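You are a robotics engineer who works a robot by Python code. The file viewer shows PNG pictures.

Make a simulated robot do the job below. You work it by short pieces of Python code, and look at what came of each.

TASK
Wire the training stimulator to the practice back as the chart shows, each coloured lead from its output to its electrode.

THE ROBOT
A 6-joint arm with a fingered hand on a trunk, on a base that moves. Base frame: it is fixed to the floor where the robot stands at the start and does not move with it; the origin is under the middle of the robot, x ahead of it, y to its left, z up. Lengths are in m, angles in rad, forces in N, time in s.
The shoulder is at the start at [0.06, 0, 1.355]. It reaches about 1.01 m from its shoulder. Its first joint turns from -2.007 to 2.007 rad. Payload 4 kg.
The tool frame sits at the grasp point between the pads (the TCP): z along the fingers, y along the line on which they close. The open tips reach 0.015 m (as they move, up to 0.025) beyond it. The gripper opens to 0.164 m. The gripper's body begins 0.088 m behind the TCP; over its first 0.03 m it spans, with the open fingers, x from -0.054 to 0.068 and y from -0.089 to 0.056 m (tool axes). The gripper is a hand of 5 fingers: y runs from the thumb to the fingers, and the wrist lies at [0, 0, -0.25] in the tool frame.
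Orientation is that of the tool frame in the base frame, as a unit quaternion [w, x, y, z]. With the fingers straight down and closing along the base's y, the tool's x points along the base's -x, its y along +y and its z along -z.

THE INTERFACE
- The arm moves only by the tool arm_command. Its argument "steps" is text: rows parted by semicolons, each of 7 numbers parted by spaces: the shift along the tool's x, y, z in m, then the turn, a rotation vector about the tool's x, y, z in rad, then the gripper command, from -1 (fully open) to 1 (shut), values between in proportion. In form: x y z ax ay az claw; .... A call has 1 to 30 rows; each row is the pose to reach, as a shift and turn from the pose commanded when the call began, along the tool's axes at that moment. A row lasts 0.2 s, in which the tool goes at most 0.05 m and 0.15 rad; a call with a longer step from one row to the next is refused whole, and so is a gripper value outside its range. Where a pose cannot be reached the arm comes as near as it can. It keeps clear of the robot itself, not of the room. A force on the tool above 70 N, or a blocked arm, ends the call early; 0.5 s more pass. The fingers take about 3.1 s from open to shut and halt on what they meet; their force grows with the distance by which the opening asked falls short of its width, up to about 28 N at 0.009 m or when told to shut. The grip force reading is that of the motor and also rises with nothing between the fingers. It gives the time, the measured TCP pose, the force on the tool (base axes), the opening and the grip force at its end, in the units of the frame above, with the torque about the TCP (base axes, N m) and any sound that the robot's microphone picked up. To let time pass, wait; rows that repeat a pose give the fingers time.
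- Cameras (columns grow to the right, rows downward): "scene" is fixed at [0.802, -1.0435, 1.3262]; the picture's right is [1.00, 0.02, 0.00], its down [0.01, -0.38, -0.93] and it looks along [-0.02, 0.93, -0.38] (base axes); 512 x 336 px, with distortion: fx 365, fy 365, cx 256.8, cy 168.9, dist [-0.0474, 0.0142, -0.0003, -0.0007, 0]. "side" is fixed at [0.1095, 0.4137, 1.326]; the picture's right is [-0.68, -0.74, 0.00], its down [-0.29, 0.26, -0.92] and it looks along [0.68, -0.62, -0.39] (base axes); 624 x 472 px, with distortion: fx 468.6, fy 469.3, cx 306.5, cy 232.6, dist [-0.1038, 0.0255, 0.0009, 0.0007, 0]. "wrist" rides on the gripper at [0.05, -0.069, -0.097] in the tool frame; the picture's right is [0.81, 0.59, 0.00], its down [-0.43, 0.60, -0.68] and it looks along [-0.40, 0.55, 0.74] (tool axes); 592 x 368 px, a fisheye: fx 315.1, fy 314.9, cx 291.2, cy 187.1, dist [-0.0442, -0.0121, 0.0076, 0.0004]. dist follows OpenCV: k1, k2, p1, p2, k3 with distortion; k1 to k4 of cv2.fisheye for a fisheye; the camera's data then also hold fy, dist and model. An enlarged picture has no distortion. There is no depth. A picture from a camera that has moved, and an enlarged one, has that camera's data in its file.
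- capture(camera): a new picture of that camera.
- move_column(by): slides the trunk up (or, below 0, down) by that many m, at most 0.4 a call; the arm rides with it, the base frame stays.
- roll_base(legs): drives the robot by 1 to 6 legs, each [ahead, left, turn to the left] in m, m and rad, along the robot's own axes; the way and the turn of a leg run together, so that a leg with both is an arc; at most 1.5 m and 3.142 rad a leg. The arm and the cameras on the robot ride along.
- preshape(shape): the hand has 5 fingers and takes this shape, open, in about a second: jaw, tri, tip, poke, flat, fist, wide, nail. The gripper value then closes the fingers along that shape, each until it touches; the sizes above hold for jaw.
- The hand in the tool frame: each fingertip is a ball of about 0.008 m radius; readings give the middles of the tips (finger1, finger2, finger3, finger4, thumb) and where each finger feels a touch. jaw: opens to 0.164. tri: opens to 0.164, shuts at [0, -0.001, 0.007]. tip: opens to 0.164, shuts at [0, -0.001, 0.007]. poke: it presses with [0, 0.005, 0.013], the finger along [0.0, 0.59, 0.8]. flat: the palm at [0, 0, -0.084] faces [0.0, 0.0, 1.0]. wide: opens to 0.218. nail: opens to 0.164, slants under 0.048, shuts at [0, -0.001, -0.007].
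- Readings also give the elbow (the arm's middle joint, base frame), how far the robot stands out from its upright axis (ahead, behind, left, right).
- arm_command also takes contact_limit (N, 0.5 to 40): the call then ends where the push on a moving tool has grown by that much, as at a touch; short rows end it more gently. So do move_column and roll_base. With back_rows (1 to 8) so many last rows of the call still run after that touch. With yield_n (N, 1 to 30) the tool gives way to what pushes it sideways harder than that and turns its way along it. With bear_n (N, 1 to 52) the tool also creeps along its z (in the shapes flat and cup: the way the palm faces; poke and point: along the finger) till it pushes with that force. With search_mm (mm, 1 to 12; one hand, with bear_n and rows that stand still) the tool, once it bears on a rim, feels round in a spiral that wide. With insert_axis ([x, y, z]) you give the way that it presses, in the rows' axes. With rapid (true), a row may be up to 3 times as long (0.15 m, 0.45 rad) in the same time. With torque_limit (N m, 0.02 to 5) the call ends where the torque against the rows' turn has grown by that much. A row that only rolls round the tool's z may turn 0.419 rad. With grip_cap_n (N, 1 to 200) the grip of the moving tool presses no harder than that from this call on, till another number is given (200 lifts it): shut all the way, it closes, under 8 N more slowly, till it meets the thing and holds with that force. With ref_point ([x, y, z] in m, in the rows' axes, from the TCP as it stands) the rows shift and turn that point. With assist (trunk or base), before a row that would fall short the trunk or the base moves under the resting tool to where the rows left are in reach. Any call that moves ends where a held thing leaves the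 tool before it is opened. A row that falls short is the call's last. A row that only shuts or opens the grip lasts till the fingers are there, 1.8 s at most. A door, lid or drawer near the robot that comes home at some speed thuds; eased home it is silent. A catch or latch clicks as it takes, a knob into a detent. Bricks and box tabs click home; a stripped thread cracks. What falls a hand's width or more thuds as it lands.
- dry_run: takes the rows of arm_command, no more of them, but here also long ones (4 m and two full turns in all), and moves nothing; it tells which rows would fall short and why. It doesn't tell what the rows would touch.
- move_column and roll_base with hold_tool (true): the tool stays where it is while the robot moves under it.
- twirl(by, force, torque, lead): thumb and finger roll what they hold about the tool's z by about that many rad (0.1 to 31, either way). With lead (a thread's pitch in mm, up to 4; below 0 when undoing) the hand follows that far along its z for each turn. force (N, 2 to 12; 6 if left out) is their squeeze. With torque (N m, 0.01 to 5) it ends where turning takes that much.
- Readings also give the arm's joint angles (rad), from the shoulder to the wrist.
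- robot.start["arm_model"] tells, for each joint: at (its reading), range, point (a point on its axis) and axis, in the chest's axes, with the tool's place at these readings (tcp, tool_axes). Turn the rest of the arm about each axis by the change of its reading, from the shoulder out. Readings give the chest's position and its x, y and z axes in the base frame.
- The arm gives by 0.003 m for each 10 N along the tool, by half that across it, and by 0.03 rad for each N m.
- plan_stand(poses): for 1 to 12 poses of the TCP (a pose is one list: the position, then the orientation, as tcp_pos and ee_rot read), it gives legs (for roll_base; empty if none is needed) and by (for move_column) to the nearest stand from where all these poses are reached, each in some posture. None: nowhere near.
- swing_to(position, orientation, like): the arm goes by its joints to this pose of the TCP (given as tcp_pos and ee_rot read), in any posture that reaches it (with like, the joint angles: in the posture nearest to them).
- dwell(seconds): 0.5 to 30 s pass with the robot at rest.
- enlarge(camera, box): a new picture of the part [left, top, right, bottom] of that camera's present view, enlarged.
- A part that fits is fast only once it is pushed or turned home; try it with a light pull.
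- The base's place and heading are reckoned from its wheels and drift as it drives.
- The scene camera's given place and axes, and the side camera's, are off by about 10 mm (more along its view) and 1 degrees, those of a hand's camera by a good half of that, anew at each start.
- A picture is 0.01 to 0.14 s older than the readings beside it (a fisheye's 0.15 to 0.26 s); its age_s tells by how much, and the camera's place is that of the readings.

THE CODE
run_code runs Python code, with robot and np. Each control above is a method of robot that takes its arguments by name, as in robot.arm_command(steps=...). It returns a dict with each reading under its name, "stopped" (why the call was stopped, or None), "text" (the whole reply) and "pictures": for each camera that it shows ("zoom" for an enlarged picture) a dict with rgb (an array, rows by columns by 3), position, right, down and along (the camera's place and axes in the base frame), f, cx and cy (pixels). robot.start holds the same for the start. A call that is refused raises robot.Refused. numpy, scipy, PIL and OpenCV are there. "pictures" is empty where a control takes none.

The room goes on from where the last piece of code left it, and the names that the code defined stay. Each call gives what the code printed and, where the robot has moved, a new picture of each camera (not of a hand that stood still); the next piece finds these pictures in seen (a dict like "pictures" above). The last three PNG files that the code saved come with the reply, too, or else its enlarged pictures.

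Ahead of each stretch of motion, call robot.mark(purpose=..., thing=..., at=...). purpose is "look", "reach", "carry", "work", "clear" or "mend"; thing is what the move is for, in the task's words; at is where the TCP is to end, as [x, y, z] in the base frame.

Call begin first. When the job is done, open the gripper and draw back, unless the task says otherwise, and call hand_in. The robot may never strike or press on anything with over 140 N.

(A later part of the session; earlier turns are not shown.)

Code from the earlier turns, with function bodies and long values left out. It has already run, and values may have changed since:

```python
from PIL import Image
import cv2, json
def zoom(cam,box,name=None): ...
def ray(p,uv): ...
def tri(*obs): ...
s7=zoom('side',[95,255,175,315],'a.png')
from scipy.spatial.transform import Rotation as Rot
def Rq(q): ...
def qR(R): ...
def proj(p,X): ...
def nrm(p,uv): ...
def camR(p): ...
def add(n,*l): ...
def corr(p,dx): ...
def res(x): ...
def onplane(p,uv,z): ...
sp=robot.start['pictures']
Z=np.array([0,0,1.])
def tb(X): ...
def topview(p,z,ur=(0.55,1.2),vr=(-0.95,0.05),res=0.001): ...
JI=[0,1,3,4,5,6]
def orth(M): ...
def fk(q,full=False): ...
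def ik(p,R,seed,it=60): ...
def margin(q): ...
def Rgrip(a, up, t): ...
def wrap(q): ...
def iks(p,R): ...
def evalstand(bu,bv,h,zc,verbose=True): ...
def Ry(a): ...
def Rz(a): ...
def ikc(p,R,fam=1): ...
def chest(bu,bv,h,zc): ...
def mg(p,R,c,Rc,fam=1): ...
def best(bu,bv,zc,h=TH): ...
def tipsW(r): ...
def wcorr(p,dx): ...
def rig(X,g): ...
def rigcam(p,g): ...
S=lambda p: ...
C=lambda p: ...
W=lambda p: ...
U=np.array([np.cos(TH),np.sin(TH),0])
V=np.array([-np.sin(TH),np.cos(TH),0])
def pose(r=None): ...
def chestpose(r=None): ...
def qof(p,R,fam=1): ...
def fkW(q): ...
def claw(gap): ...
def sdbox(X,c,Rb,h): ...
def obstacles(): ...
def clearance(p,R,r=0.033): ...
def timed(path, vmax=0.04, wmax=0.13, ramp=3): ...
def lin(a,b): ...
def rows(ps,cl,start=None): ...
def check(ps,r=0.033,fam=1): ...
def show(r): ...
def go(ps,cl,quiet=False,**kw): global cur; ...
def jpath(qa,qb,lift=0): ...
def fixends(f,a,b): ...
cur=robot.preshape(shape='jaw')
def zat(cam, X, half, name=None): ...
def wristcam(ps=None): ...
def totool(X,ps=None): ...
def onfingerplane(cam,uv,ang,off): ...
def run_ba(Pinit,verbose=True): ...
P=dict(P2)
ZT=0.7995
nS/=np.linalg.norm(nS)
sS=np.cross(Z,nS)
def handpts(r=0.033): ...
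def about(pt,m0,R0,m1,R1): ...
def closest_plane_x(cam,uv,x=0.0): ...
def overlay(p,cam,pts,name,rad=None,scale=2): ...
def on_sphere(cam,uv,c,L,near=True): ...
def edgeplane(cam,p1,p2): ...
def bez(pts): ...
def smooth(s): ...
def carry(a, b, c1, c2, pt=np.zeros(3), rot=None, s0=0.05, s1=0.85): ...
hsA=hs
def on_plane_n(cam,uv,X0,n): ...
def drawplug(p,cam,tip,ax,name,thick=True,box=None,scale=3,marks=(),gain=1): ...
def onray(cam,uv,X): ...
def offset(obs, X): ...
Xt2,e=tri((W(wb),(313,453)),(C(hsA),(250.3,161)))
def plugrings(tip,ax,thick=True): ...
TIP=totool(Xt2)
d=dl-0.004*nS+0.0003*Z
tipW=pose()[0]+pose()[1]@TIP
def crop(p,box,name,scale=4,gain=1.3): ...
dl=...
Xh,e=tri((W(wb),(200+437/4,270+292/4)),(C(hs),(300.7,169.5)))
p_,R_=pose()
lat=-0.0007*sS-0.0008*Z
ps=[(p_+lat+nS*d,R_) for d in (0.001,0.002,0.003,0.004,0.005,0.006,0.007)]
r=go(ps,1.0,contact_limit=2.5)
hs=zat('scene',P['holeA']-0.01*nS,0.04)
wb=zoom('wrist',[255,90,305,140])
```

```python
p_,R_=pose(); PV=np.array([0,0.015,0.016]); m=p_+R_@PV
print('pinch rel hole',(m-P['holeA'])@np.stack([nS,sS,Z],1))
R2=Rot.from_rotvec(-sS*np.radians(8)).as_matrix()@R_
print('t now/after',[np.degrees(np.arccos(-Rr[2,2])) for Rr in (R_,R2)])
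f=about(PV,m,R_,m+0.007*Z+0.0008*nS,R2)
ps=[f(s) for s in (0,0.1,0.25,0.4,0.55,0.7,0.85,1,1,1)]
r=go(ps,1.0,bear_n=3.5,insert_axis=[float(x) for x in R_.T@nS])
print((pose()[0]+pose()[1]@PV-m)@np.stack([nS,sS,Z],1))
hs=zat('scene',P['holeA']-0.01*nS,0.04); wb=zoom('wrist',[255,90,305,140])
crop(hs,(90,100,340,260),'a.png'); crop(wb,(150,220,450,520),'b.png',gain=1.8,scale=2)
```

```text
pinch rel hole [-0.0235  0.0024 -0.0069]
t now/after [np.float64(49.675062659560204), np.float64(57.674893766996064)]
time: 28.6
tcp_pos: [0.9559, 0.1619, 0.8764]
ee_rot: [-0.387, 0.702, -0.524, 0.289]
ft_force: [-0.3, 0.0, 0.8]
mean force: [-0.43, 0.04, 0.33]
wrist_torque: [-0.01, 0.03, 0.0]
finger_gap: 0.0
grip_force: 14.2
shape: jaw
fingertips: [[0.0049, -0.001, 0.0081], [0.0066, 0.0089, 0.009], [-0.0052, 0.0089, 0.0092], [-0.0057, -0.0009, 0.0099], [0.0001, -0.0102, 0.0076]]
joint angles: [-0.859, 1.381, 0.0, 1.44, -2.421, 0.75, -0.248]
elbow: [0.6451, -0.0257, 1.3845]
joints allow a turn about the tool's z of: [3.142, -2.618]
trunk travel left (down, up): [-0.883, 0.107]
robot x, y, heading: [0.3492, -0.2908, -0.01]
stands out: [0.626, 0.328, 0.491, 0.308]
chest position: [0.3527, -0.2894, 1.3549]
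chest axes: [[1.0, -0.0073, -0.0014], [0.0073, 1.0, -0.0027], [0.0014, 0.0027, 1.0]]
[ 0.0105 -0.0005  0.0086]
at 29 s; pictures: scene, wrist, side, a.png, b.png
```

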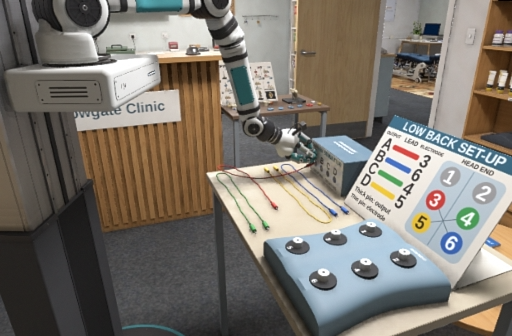

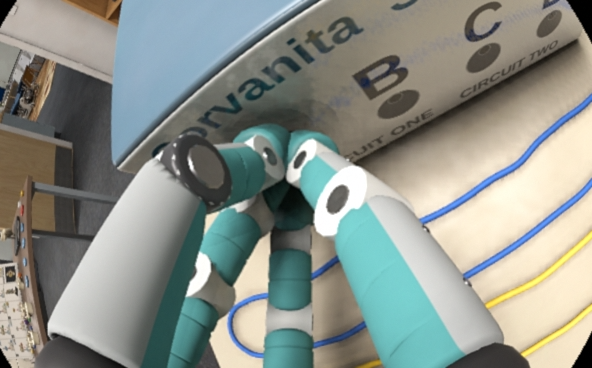

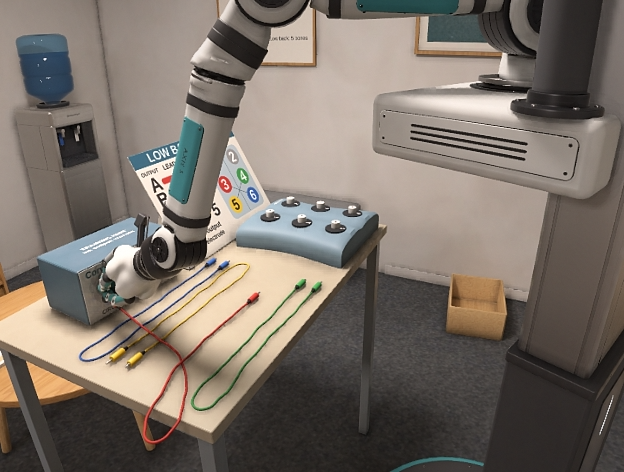

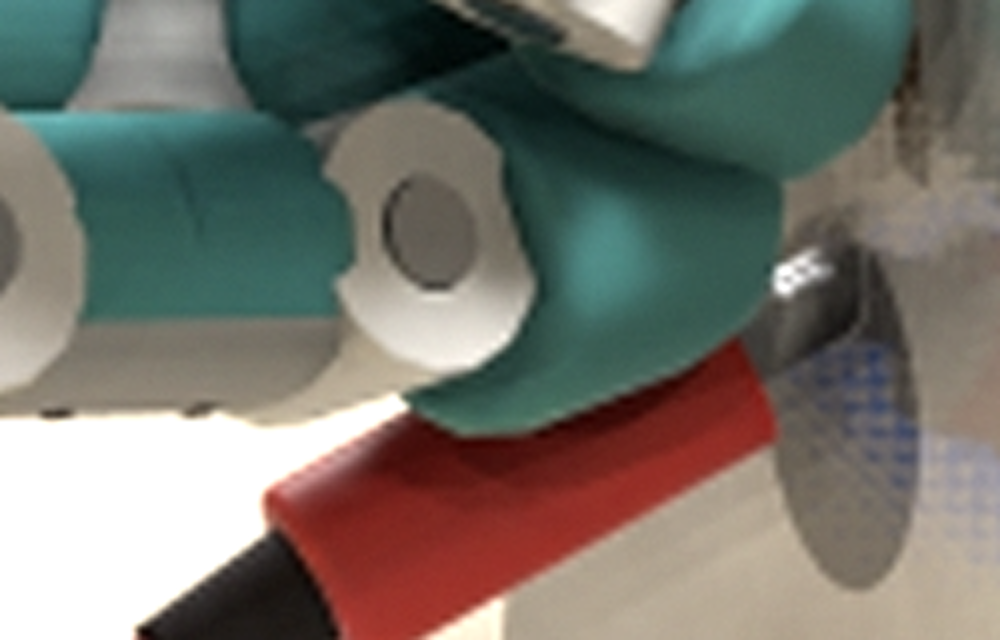

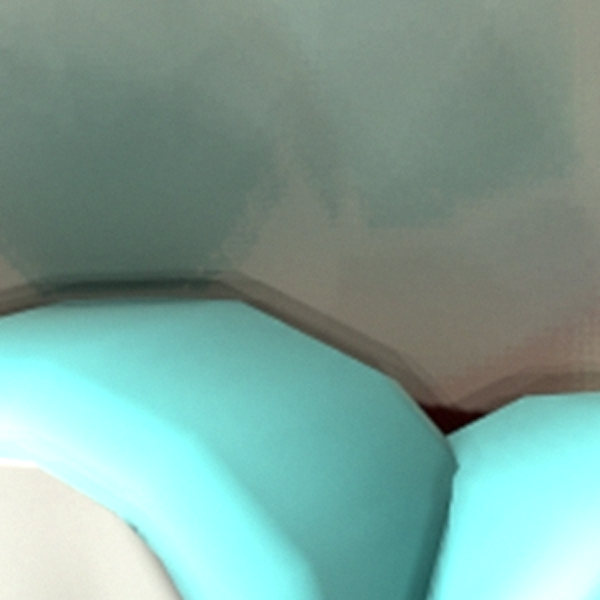

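```python
hs=zat('scene',P['holeA']-0.025*nS-0.008*Z,0.05,'a.png'); hd=zat('side',P['holeA']-0.06*nS-0.015*Z,0.09,'b.png')
HA=Xh.copy()
print(proj(C(hs),HA),proj(S(hd),HA))
hv=zoom('side',[90,280,270,460],'c.png')
```

```text
[[365.7113 129.9599]] [[164.3724 136.525 ]]
at 29 s; pictures: a.png, b.png, c.png
```

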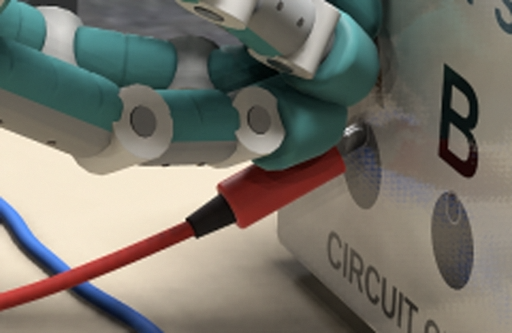

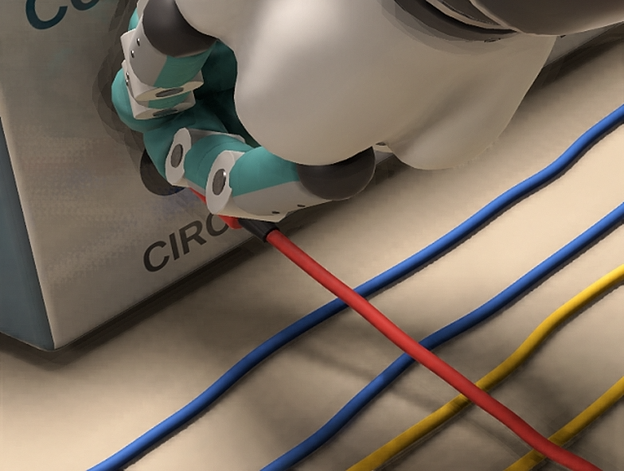

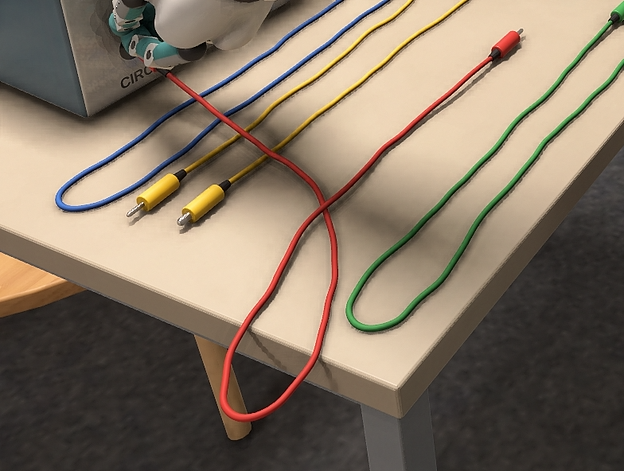

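```python
Xre,e=tri((C(hs),(190,228)),(S(hd),(270,235))); NS=np.stack([nS,sS,Z],1)
print((Xre-HA)@NS,e,np.linalg.norm(Xre-HA))
Xh2,e=tri((C(hsA),(301,168)),(S(s7),(87,303))); print('fixed-camera hole',(Xh2-HA)@NS,e,'rear rel',(Xre-Xh2)@NS)
CH=np.array([0,0,0.007])
p_,R_=pose(); c0=p_+R_@CH; print('chuck centre now',(c0-HA)@NS, 'f2,f3',(tipsW(cur)[1:3]-HA)@NS)
```

```text
[-0.0421  0.0012 -0.02  ] [0.00031479576793943945, 0.00031479576793912194] 0.046651811294310494
fixed-camera hole [-0.0011 -0.0006  0.0005] [9.193751985924383e-05, 9.19375198591843e-05] rear rel [-0.0411  0.0018 -0.0205]
chuck centre now [-0.0142  0.002   0.0206] f2,f3 [[-0.0173 -0.0045  0.012 ]
 [-0.017   0.0072  0.0119]]
at 29 s; pictures: none, as the robot has not moved
```

```python
Rc=Rgrip(nS,Z,np.radians(72))
cT=HA+NS@np.array([-0.0245,0.0015,-0.005])
robot.mark(purpose="mend",thing="red lead's thick plug",at=[float(x) for x in cT-Rc@CH])
p_,R_=pose(); c0=p_+R_@CH
fb=bez([c0,c0-0.02*nS,cT-0.007*nS+0.02*Z,cT]); fr=lin((c0,R_),(cT,Rc))
def f(s):
    R=fr(min(1,s/0.6))[1]; return fb(s)-R@CH,R
ss=[0.06,0.16,0.28,0.4,0.52,0.64,0.76,0.87,0.95,1]
ps=[f(s) for s in ss]; cl=[1,1,claw(0.012),claw(0.022),claw(0.032)]+[claw(0.042)]*5
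for (p,R),c in zip(ps,cl): print(((p+R@CH-HA)@NS).round(4),{k:round(v,4) for k,v in clearance(p,R,0.008+(1-c)*0.041).items() if k in('table','stim')})
check(ps,0.029)
r=go(ps,cl,contact_limit=4)
hs=zat('scene',P['holeA']-0.025*nS-0.008*Z,0.05,'a.png'); wa=zoom('wrist',[220,70,400,250],'b.png')
```

```text
[-0.0175  0.002   0.0205] {'table': 0.0519, 'stim': 0.0077}
[-0.0221  0.002   0.0201] {'table': 0.0491, 'stim': 0.0126}
[-0.026   0.0019  0.0191] {'table': 0.0429, 'stim': 0.0143}
[-0.0285  0.0018  0.0173] {'table': 0.0364, 'stim': 0.0155}
[-0.0296  0.0018  0.0148] {'table': 0.029, 'stim': 0.0158}
[-0.0295  0.0017  0.0114] {'table': 0.0218, 'stim': 0.0149}
[-0.0285  0.0016  0.007 ] {'table': 0.0174, 'stim': 0.014}
[-0.027   0.0015  0.0021] {'table': 0.0124, 'stim': 0.0124}
[-0.0255  0.0015 -0.0021] {'table': 0.0082, 'stim': 0.0109}
[-0.0245  0.0015 -0.005 ] {'table': 0.0053, 'stim': 0.0099}
rows 10 min margin [1.0492 1.1172 1.1229 0.3833 0.3411 2.7694] min|j5| 0.79 max dq [0.0103 0.0362 0.0263 0.0157 0.0679 0.0265]
{'table': 0.0053, 'stim': -0.003, 'chart': 0.1832, 'back': 0.3288} end q [-0.8995  1.5881  1.3073 -2.479   1.0595 -0.1556]
time: 31.0
tcp_pos: [0.9453, 0.1576, 0.8493]
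ee_rot: [-0.471, 0.651, -0.482, 0.349]
ft_force: [0.0, 0.1, -0.2]
wrist_torque: [0.03, 0.02, -0.02]
finger_gap: 0.0411
grip_force: 0.1
shape: jaw
fingertips: [[0.0275, -0.0098, 0.0057], [0.0173, 0.0231, 0.0074], [-0.0172, 0.0234, 0.0061], [-0.0266, -0.0086, 0.0065], [0.0001, -0.0292, 0.0074]]
joint angles: [-0.897, 1.581, 0.0, 1.318, -2.484, 1.058, -0.154]
elbow: [0.6336, -0.015, 1.3103]
joints allow a turn about the tool's z of: [3.142, -2.793]
trunk travel left (down, up): [-0.883, 0.107]
robot x, y, heading: [0.3492, -0.2908, -0.01]
stands out: [0.62, 0.328, 0.512, 0.308]
chest position: [0.3525, -0.2893, 1.3549]
chest axes: [[1.0, -0.0073, -0.0013], [0.0073, 1.0, -0.0028], [0.0013, 0.0027, 1.0]]
at 31 s; pictures: scene, wrist, side, a.png, b.png
```

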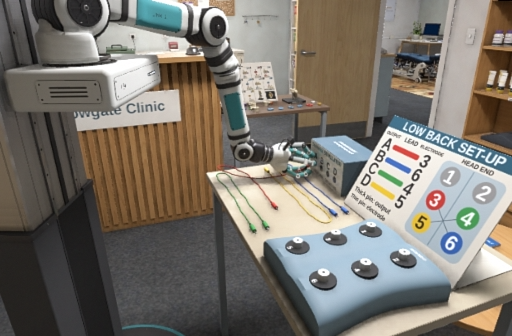

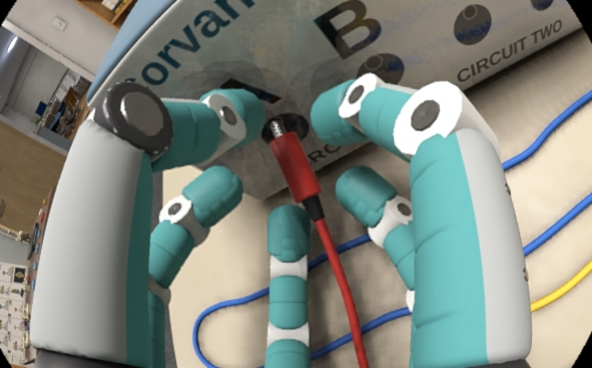

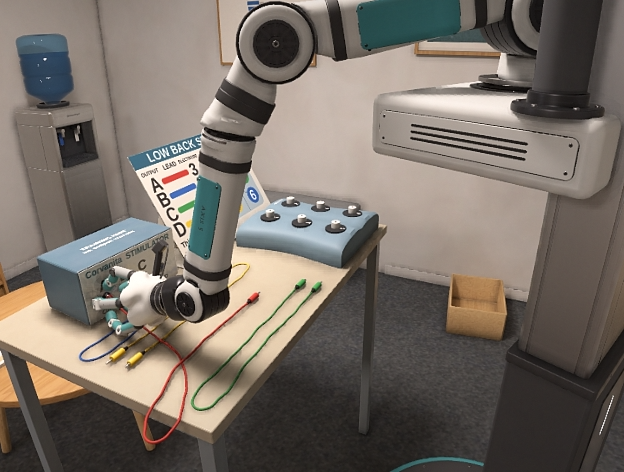

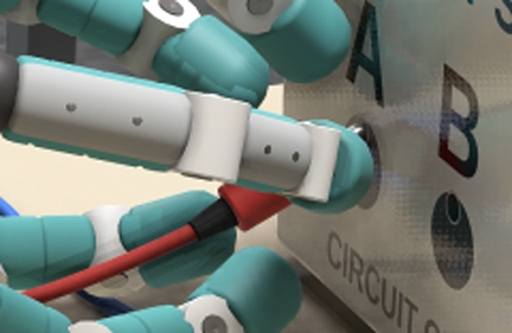

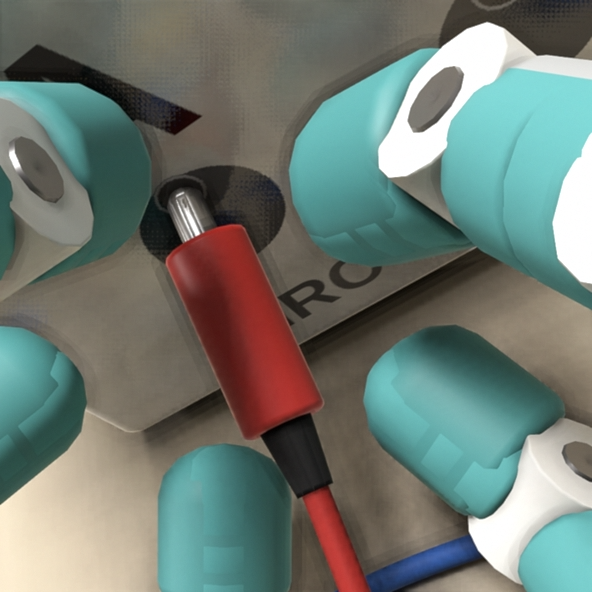

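```python
Xa,e=tri((W(wa),(316,492)),(C(hs),(192,229))); print('relief end in tool',totool(Xa),e)
print('tip',closest_plane_x(W(wa),(182,192),totool(Xa)[0]))
p_,R_=pose()
r=go([pose()]*3,[claw(0.030),claw(0.020),1.0],grip_cap_n=20)
hs=zat('scene',P['holeA']-0.025*nS-0.008*Z,0.05,'a.png'); wa=zoom('wrist',[220,70,400,250],'b.png'); hd=zat('side',P['holeA']-0.03*nS-0.01*Z,0.06,'c.png')
```

```text
relief end in tool [ 0.0009  0.0193 -0.0041] [0.0008326352286850104, 0.0008326352286849569]
tip [ 0.0009 -0.0122  0.0308]
time: 32.9
tcp_pos: [0.9453, 0.1576, 0.8489]
ee_rot: [-0.471, 0.651, -0.482, 0.349]
ft_force: [0.5, -0.4, 0.4]
mean force: [-0.25, 0.01, -0.08]
wrist_torque: [0.01, 0.04, 0.01]
finger_gap: 0.0189
grip_force: 0.1
shape: jaw
fingertips: [[0.012, -0.0038, 0.0074], [0.0121, 0.0159, 0.0061], [-0.012, 0.0155, 0.0065], [-0.0127, -0.0047, 0.0078], [0.0001, -0.0178, 0.0074]]
joint angles: [-0.897, 1.583, 0.0, 1.316, -2.485, 1.058, -0.154]
elbow: [0.6336, -0.015, 1.3103]
joints allow a turn about the tool's z of: [3.142, -2.793]
trunk travel left (down, up): [-0.883, 0.107]
robot x, y, heading: [0.3492, -0.2908, -0.01]
stands out: [0.616, 0.328, 0.5, 0.308]
chest position: [0.3525, -0.2894, 1.3549]
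chest axes: [[1.0, -0.0073, -0.0013], [0.0073, 1.0, -0.0027], [0.0013, 0.0027, 1.0]]
at 34 s; pictures: scene, wrist, side, a.png, b.png, c.png
```

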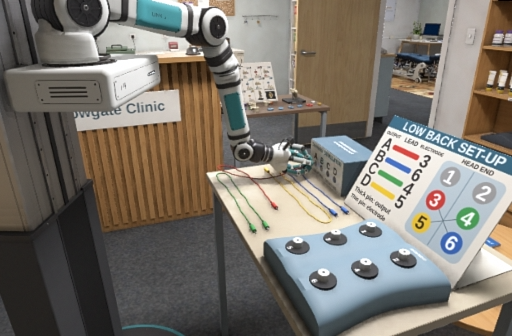

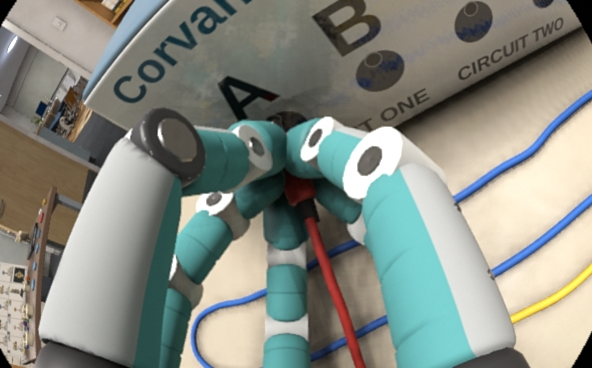

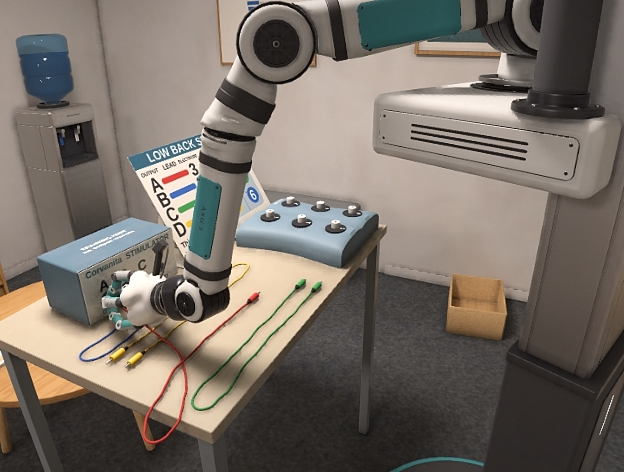

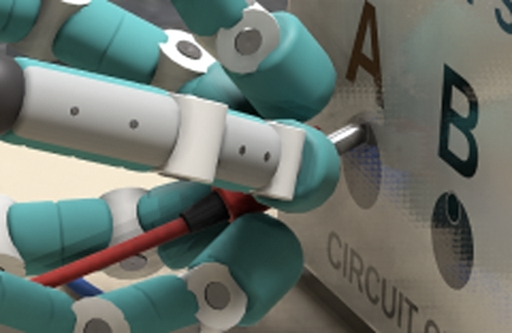

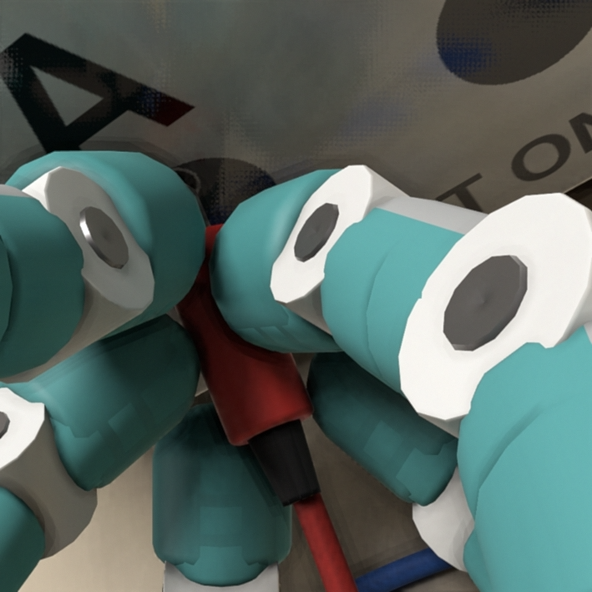

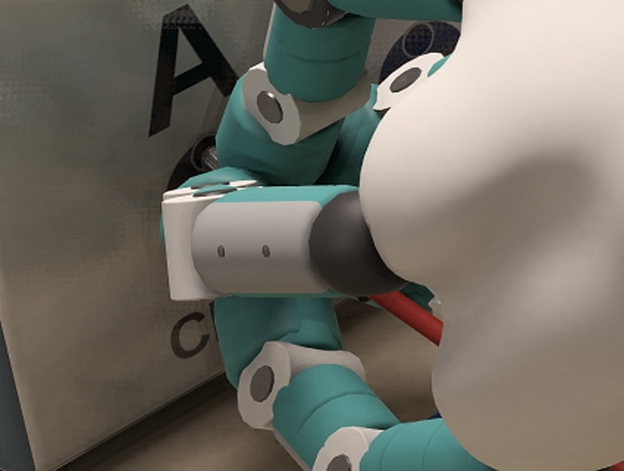

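```python
r=robot.capture(camera='wrist'); print(r['text']); print(r.keys())
```

```text
taken
dict_keys(['stopped', 'text', 'taken', 'pictures'])
at 34 s; pictures: none, as the robot has not moved
```

```python
cur=robot.dwell(seconds=0.5); print(cur['text'])
hs=zat('scene',P['holeA']-0.025*nS-0.008*Z,0.05,'a.png'); wa=zoom('wrist',[220,70,400,250],'b.png')
```

```text
time: 34.1
tcp_pos: [0.9461, 0.1584, 0.8492]
ee_rot: [-0.472, 0.649, -0.483, 0.35]
ft_force: [-0.3, 0.4, 3.0]
mean force: [-0.42, -0.74, 2.89]
wrist_torque: [0.01, -0.11, -0.02]
finger_gap: 0.0171
grip_force: 20.0
shape: jaw
fingertips: [[0.0085, -0.0027, 0.0065], [0.011, 0.0098, 0.004], [-0.0104, 0.0107, 0.0037], [-0.0084, -0.0029, 0.005], [-0.0002, -0.0096, 0.0029]]
touch: [[0.0049, -0.0025, 0.0068], [0.0062, 0.008, 0.0037], [-0.0062, 0.0089, 0.0034], [-0.0055, -0.0017, 0.0062], -]
joint angles: [-0.897, 1.585, 0.0, 1.314, -2.484, 1.063, -0.154]
elbow: [0.6302, -0.0207, 1.3118]
trunk travel left (down, up): [-0.883, 0.107]
robot x, y, heading: [0.3492, -0.2908, -0.01]
stands out: [0.612, 0.328, 0.497, 0.308]
chest position: [0.3522, -0.2897, 1.3549]
chest axes: [[1.0, -0.0073, -0.001], [0.0073, 1.0, -0.0025], [0.001, 0.0025, 1.0]]
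at 34 s; pictures: scene, wrist, side, a.png, b.png
```

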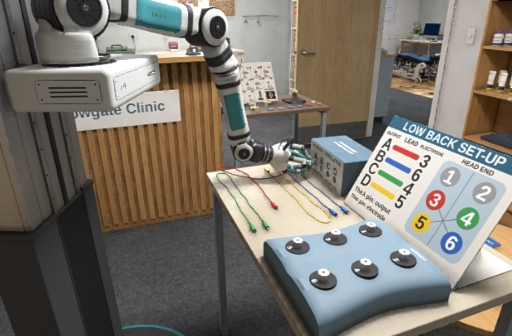

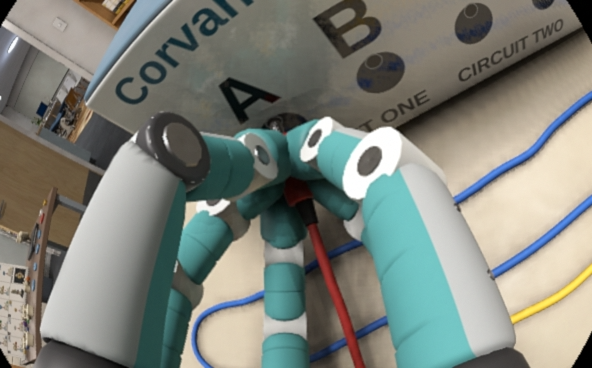

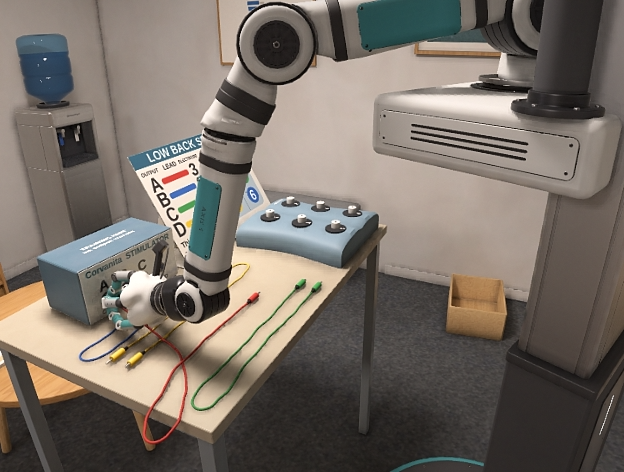

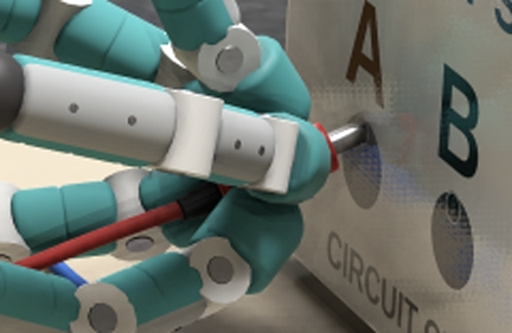

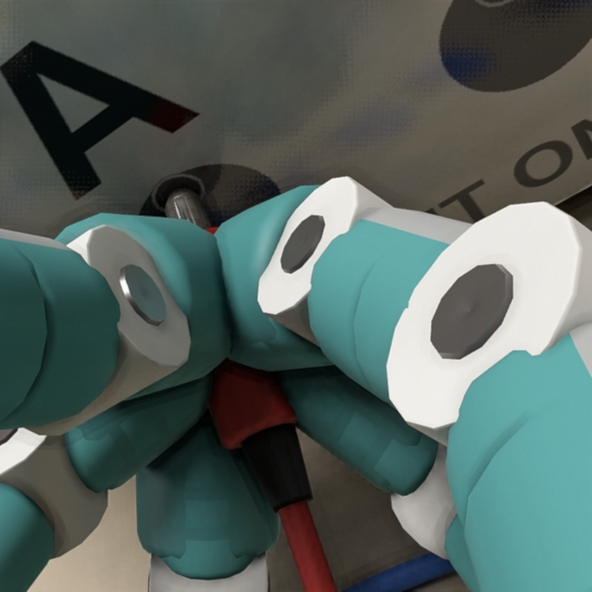

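```python
Xre=on_plane_n(C(hs),(183,210),Xh2+0.0015*sS,sS); d_=Xh2-Xre; tilt=np.arcsin(d_[2]/np.linalg.norm(d_)); print(d_@NS,np.degrees(tilt))
TIP=np.array([0.0009,-0.0122,0.031])
robot.mark(purpose="work",thing="red lead's thick plug into output A",at=[float(x) for x in pose()[0]+0.009*nS+0.01*Z])
p_,R_=pose(); m=p_+R_@TIP
R2=Rot.from_rotvec(sS*(tilt-np.radians(5))).as_matrix()@R_
f=about(TIP,m,R_,m+0.0023*Z+0.0008*nS,R2)
ps=[f(s) for s in (0.12,0.32,0.54,0.76,0.92,1,1,1)]
r=go(ps,1.0,contact_limit=6)
hs=zat('scene',P['holeA']-0.025*nS-0.008*Z,0.05,'a.png'); wa=zoom('wrist',[220,70,400,250],'b.png')
```

```text
[ 0.0433 -0.0015  0.016 ] 20.203836468077103
time: 35.4
tcp_pos: [0.9462, 0.1591, 0.8535]
ee_rot: [-0.433, 0.676, -0.499, 0.325]
ft_force: [-0.2, -1.0, -0.2]
wrist_torque: [-0.01, -0.01, -0.04]
finger_gap: 0.0176
grip_force: 20.4
shape: jaw
fingertips: [[0.0051, 0.0003, 0.0024], [0.0089, 0.0093, 0.0027], [-0.0078, 0.01, 0.0023], [-0.0031, 0.0006, 0.0018], [0.0, -0.0087, 0.0022]]
joint angles: [-0.887, 1.504, 0.0, 1.377, -2.463, 0.937, -0.183]
elbow: [0.6361, -0.021, 1.3391]
joints allow a turn about the tool's z of: [3.142, -2.793]
trunk travel left (down, up): [-0.883, 0.107]
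robot x, y, heading: [0.3492, -0.2908, -0.01]
stands out: [0.61, 0.328, 0.495, 0.308]
chest position: [0.3526, -0.2891, 1.3549]
chest axes: [[1.0, -0.0073, -0.0013], [0.0073, 1.0, -0.0029], [0.0014, 0.0029, 1.0]]
stopped in row 4: the held thing left the tool; the commanded pose is now the measured one
at 36 s; pictures: scene, wrist, side, a.png, b.png
```

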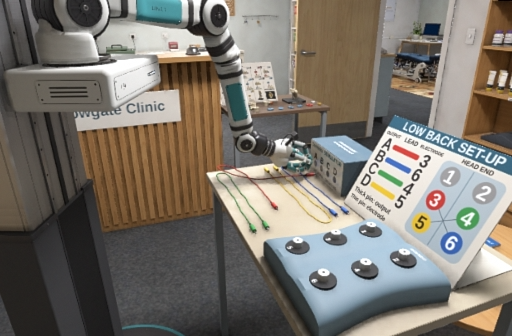

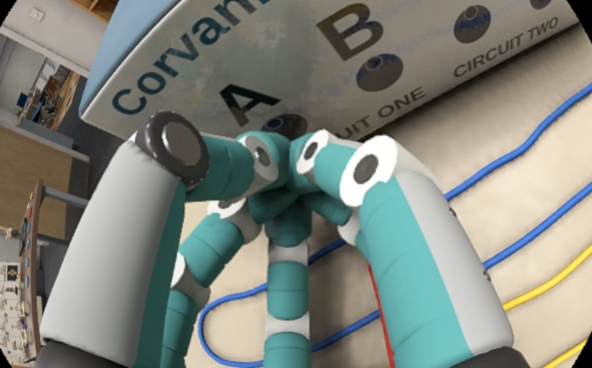

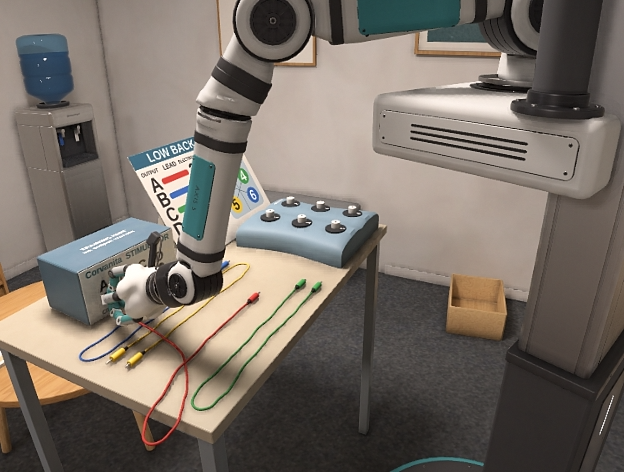

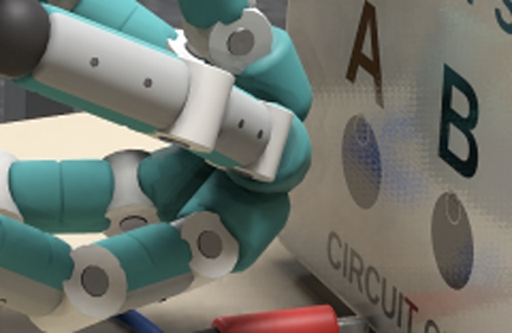

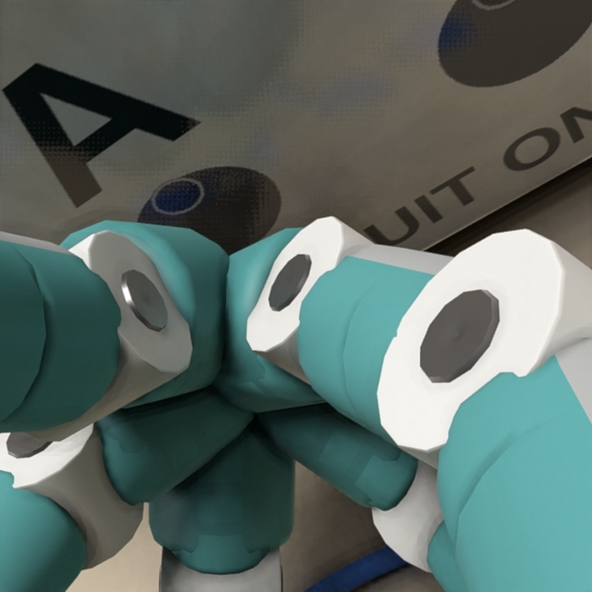

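```python
Xg=HA-0.03*nS; Xg[2]=ZT+0.01
hs=zat('scene',Xg,0.08,'a.png'); hd=zat('side',Xg,0.09,'b.png'); wa=zoom('wrist',[200,150,450,368],'c.png')
```

```text
at 36 s; pictures: a.png, b.png, c.png
```

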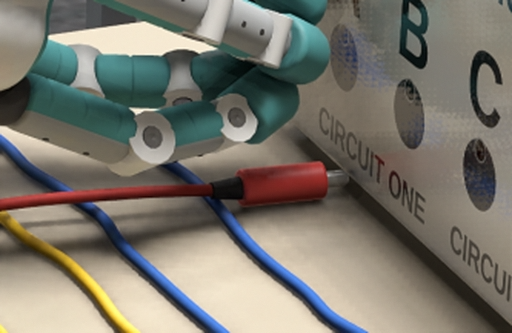

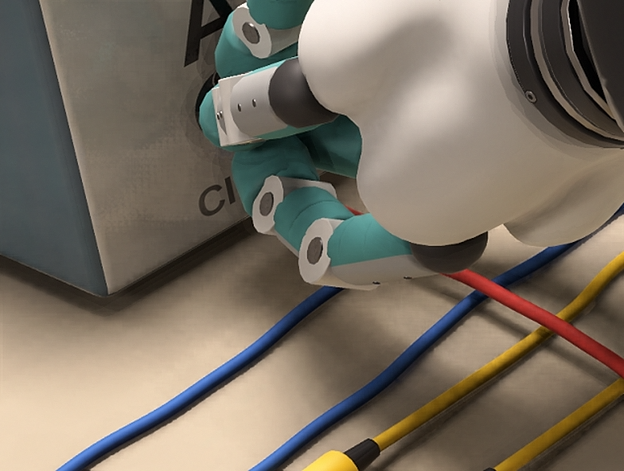

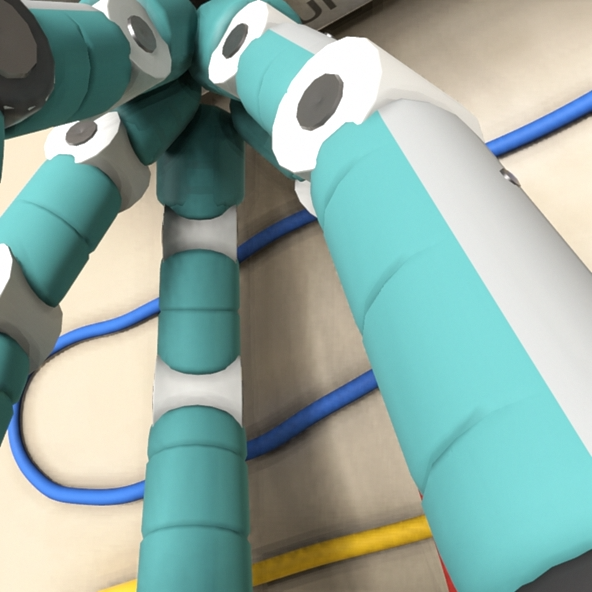

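```python
Xg=onplane(S(sp['side']),(254,297),ZT+0.006); print(tb(Xg))
hs=zat('scene',Xg,0.05,'a.png'); hd=zat('side',Xg,0.05,'b.png')
sA=zoom('side',[50,190,400,460]); Image.fromarray(topview(S(sA),0.003,vr=(-0.9,0.1))).save('c.png')
```

```text
[ 0.7367 -0.3871  0.006 ]
at 36 s; pictures: a.png, b.png, c.png
```

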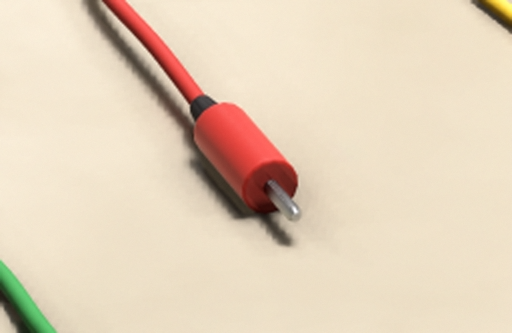

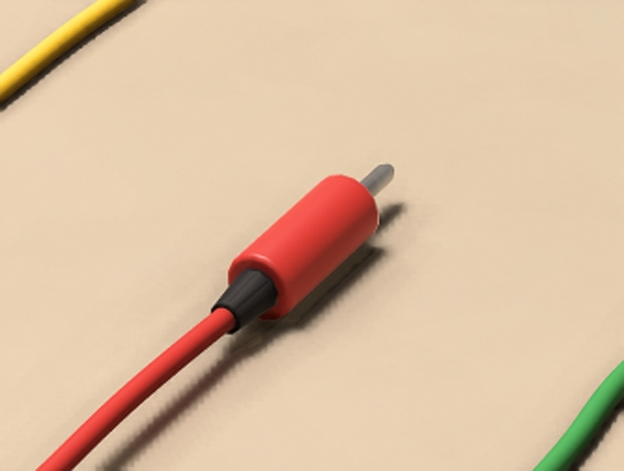

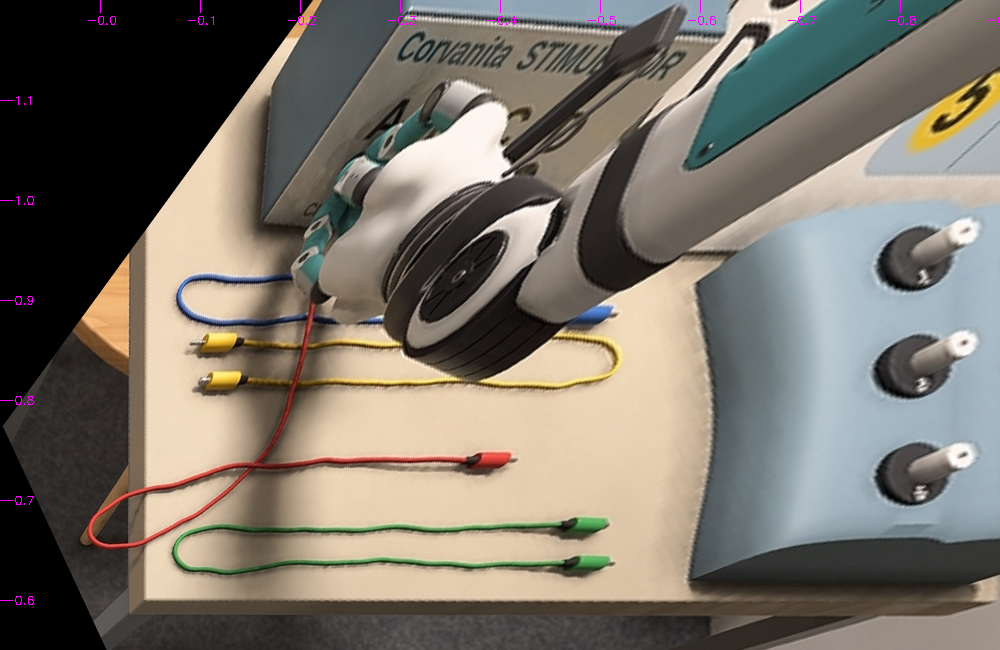

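```python
Xt,e1=tri((C(hs),(296,215)),(S(hd),(390,169))); Xr,e2=tri((C(hs),(197,102)),(S(hd),(223,317)))
print(tb(Xt),tb(Xr),e1,e2,np.linalg.norm(Xt-Xr),hs['f'],hd['f'],66/hd['f']*np.linalg.norm(Xt-hd['position']))
axp=(Xt-Xr)/np.linalg.norm(Xt-Xr)
drawplug(hd,S(hd),onray(S(hd),(390,169),Xt),axp,'a.png',thick=False,box=(190,140,420,350),scale=4)
for tt in (42,):
  for ya in (0,-0.4,-0.8,-1.2,-1.57,0.5,1.0,1.57):
    up=Rz(ya)@(-V); R=Rgrip(-Z,up,np.radians(tt)); p=P['E3']+0.03*Z-R@np.array([0,0.011,0.01])
    q=qof(p,R); print(tt,ya,(up@U).round(2),(up@V).round(2),None if q is None else (q[JI].round(2),margin(q).min().round(2)))
```

```text
[ 0.7354 -0.4095  0.0068] [ 0.735  -0.3574  0.0073] [0.00012411376530736582, 0.0001241137653073837] [0.0002518318583405449, 0.000251831858340691] 0.052078099421833356 5259.9 6032.0 0.01132078269039384
42 0 0.0 -1.0 (array([ 0.37,  1.51,  0.85,  0.58,  1.45, -2.6 ]), np.float64(-0.04))
42 -0.4 -0.39 -0.92 (array([ 0.44,  1.34,  1.24,  0.84,  1.16, -2.58]), np.float64(0.26))
42 -0.8 -0.72 -0.7 (array([ 0.47,  1.21,  1.57,  1.22,  0.92, -2.68]), np.float64(0.32))
42 -1.2 -0.93 -0.36 (array([ 0.44,  1.13,  1.84,  1.78,  0.79, -2.91]), np.float64(0.09))
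42 -1.57 -1.0 -0.0 (array([ 0.34,  1.1 ,  2.01,  2.39,  0.82, -3.11]), np.float64(-0.11))
42 0.5 0.48 -0.88 None
42 1.0 0.84 -0.54 None
42 1.57 1.0 -0.0 None
at 36 s; pictures: a.png
```

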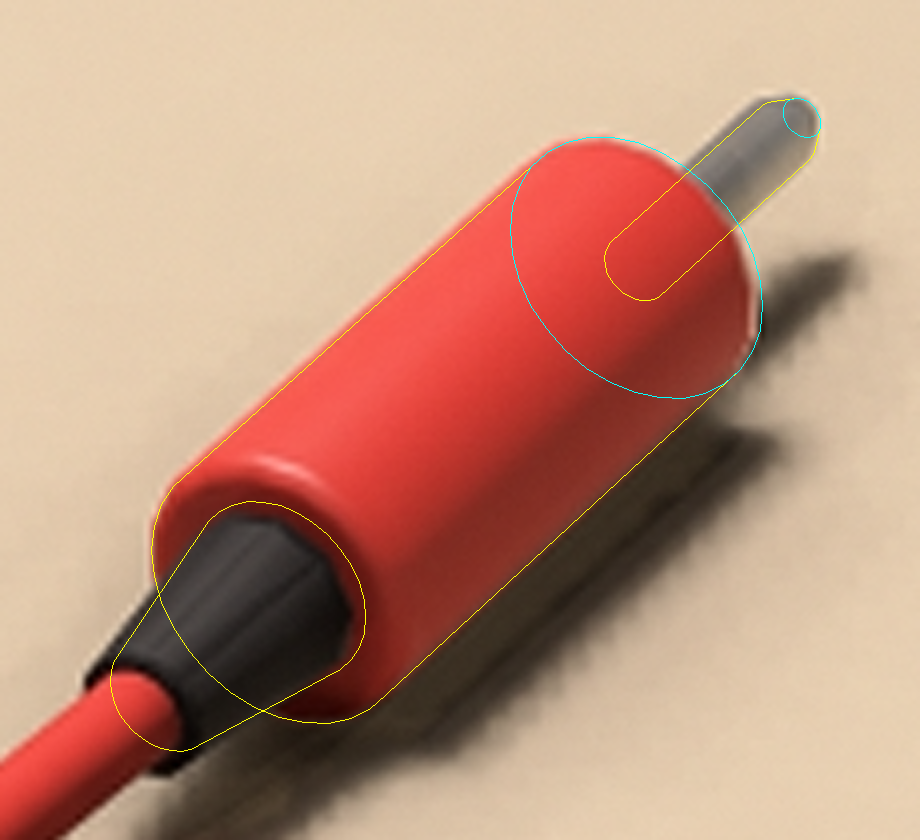

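```python
def pregrasp(Xt,Xr,t,h=0.012,station=0.015,yaw=0,gap=0.042):
    a=Xt-Xr;a[2]=0;a/=np.linalg.norm(a); pin=Xr+station*a; pin[2]=ZT+0.0085+h
    R=Rgrip(Rz(yaw)@a,Z,np.radians(t)); r_=0.008+gap/2
    return (pin-R@np.array([0,0.809*r_,0.0065]),R),a
pre,a=pregrasp(Xt,Xr,42)
robot.mark(purpose="reach",thing="red lead's thin plug",at=[float(x) for x in pre[0]-0.012*Z])
f=carry(pose(),pre,-0.08*nS+0.07*Z,0.08*Z,CH)
ps=timed(f,vmax=0.035,wmax=0.13); check(ps[1:],0.029)
r=go(ps,[1,1]+[claw(0.042)]*(len(ps)-2),grip_cap_n=12)
wa=zoom('wrist',[250,110,430,290],'a.png')
hs=zat('scene',Xr+0.015*a+0.005*Z,0.06,'b.png')
print(proj(W(wa),np.array([Xt,Xr])),proj(W(wa),tipsW(cur)[1:3]),proj(C(hs),tipsW(cur)[1:3]))
```

```text
rows 16 min margin [0.9393 1.2568 0.9328 0.4427 0.4453 2.6324] min|j5| 0.87 max dq [0.0448 0.0485 0.0606 0.1538 0.0156 0.0262]
{'table': 0.0128, 'stim': 0.0253, 'chart': 0.1683, 'back': 0.1721} end q [-0.8005  1.3197  1.5412 -0.928   0.873  -0.3348]
time: 40.1
tcp_pos: [0.8249, -0.0882, 0.8393]
ee_rot: [0.07, -0.177, 0.917, -0.35]
ft_force: [-0.2, -0.3, 0.8]
wrist_torque: [0.01, -0.02, -0.02]
finger_gap: 0.0415
grip_force: 0.1
shape: jaw
fingertips: [[0.0272, -0.0088, 0.0069], [0.0169, 0.023, 0.0071], [-0.0169, 0.0224, 0.0066], [-0.0261, -0.0095, 0.0068], [0.0002, -0.0286, 0.0068]]
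joint angles: [-0.799, 1.316, 0.0, 1.55, -0.934, 0.866, -0.326]
elbow: [0.6568, -0.0425, 1.4052]
joints allow a turn about the tool's z of: [3.316, -2.618]
trunk travel left (down, up): [-0.883, 0.107]
robot x, y, heading: [0.3492, -0.2908, -0.01]
stands out: [0.532, 0.328, 0.419, 0.308]
chest position: [0.3527, -0.2897, 1.3549]
chest axes: [[1.0, -0.0073, -0.0014], [0.0073, 1.0, -0.0025], [0.0014, 0.0025, 1.0]]
[[132.6028 100.6042]
 [275.1787 391.2097]] [[311.7389 265.1204]
 [115.1089 358.967 ]] [[189.7488 156.5532]
 [317.668  130.2914]]
at 40 s; pictures: scene, wrist, side, a.png, b.png
```

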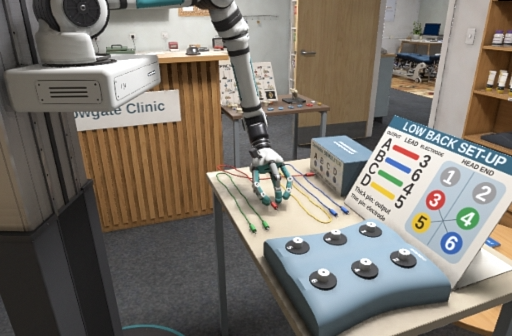

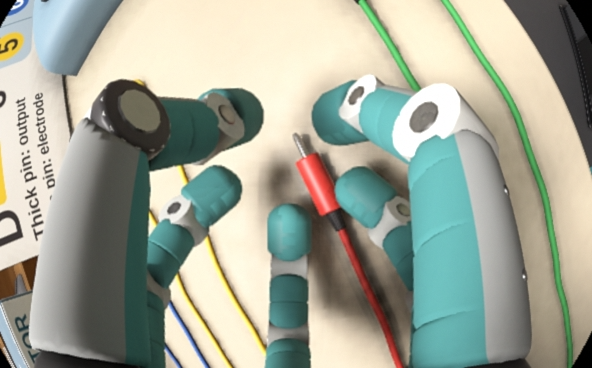

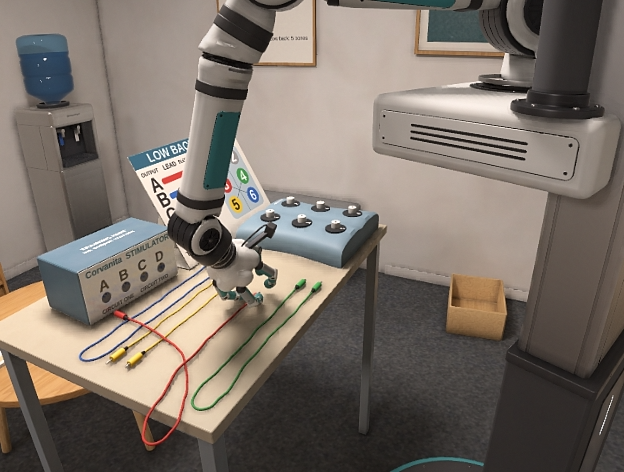

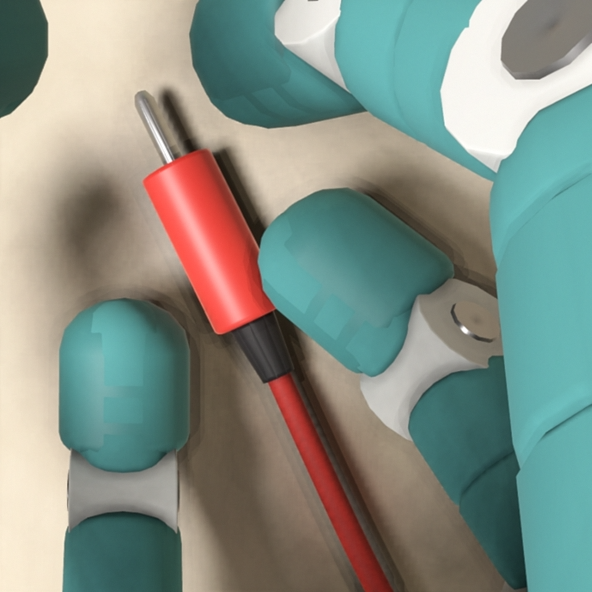

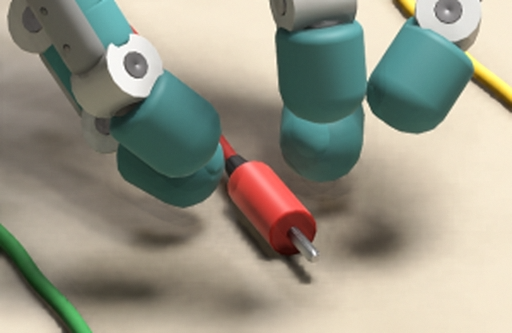

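```python
def descend(shift=np.zeros(3),h=0.012,gap=0.042):
    p_,R_=pose(); ds=[0.3*h,0.65*h,h-0.002,h-0.0005,h+0.001,h+0.0025,h+0.004]
    r=go([(p_-Z*d+shift*min(1,d/(0.65*h)),R_) for d in ds],claw(gap),contact_limit=2.5,quiet=True)
    print('down',(p_-pose()[0])[2].round(4),r['stopped'],r.get('touch'),'tips h',(tipsW(cur)[:,2]-ZT).round(4))
def syncclose(g0=0.042,g1=0.006,press=0.001,n=6,**kw):
    p_,R_=pose(); gs=np.linspace(g0,g1,n+1)[1:]
    ps=[(p_+R_[:,1]*0.809*(g0-g)/2-Z*press,R_) for g in gs]
    return go(ps+[ps[-1]]*2,[claw(g) for g in gs]+[claw(g1)]*2,**kw)
descend(0.0012*a)
r=syncclose(contact_limit=10)
print('tips h',(tipsW(cur)[:,2]-ZT).round(4))
wa=zoom('wrist',[230,90,410,270],'a.png')
hs=zat('scene',Xr+0.015*a+0.005*Z,0.05,'b.png')
```

```text
down 0.0112 stopped in row 6: the force on the tool changed by as much as was asked; the commanded pose now lies on the row's line, as far along as the tool got [None, [0.0171, 0.0306, 0.0106], [-0.0174, 0.0295, 0.0106], None, None] tips h [0.0292 0.0085 0.0088 0.03   0.0425]
time: 43.6
tcp_pos: [0.8209, -0.0794, 0.818]
ee_rot: [0.07, -0.177, 0.918, -0.349]
ft_force: [1.1, -0.6, 4.0]
mean force: [0.54, -0.94, 3.43]
wrist_torque: [-0.01, 0.02, 0.01]
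finger_gap: 0.0319
grip_force: 11.8
shape: jaw
fingertips: [[0.0094, -0.0041, -0.0006], [0.0104, 0.0091, 0.0012], [-0.0112, 0.0073, 0.0012], [-0.0091, -0.0042, -0.0003], [0.0005, -0.0151, 0.0003]]
touch: [-, [0.0062, 0.0082, 0.0049], [-0.0073, 0.0065, 0.0055], -, -]
joint angles: [-0.815, 1.379, 0.0, 1.485, -0.918, 0.871, -0.326]
elbow: [0.6551, -0.0345, 1.3851]
joints allow a turn about the tool's z of: [3.316, -2.618]
trunk travel left (down, up): [-0.883, 0.107]
robot x, y, heading: [0.3492, -0.2909, -0.01]
stands out: [0.52, 0.328, 0.428, 0.308]
chest position: [0.3519, -0.2894, 1.3549]
chest axes: [[1.0, -0.0073, -0.0012], [0.0073, 1.0, -0.0023], [0.0012, 0.0023, 1.0]]
tips h [0.0216 0.0115 0.0128 0.0216 0.0283]
at 44 s; pictures: scene, wrist, side, a.png, b.png
```

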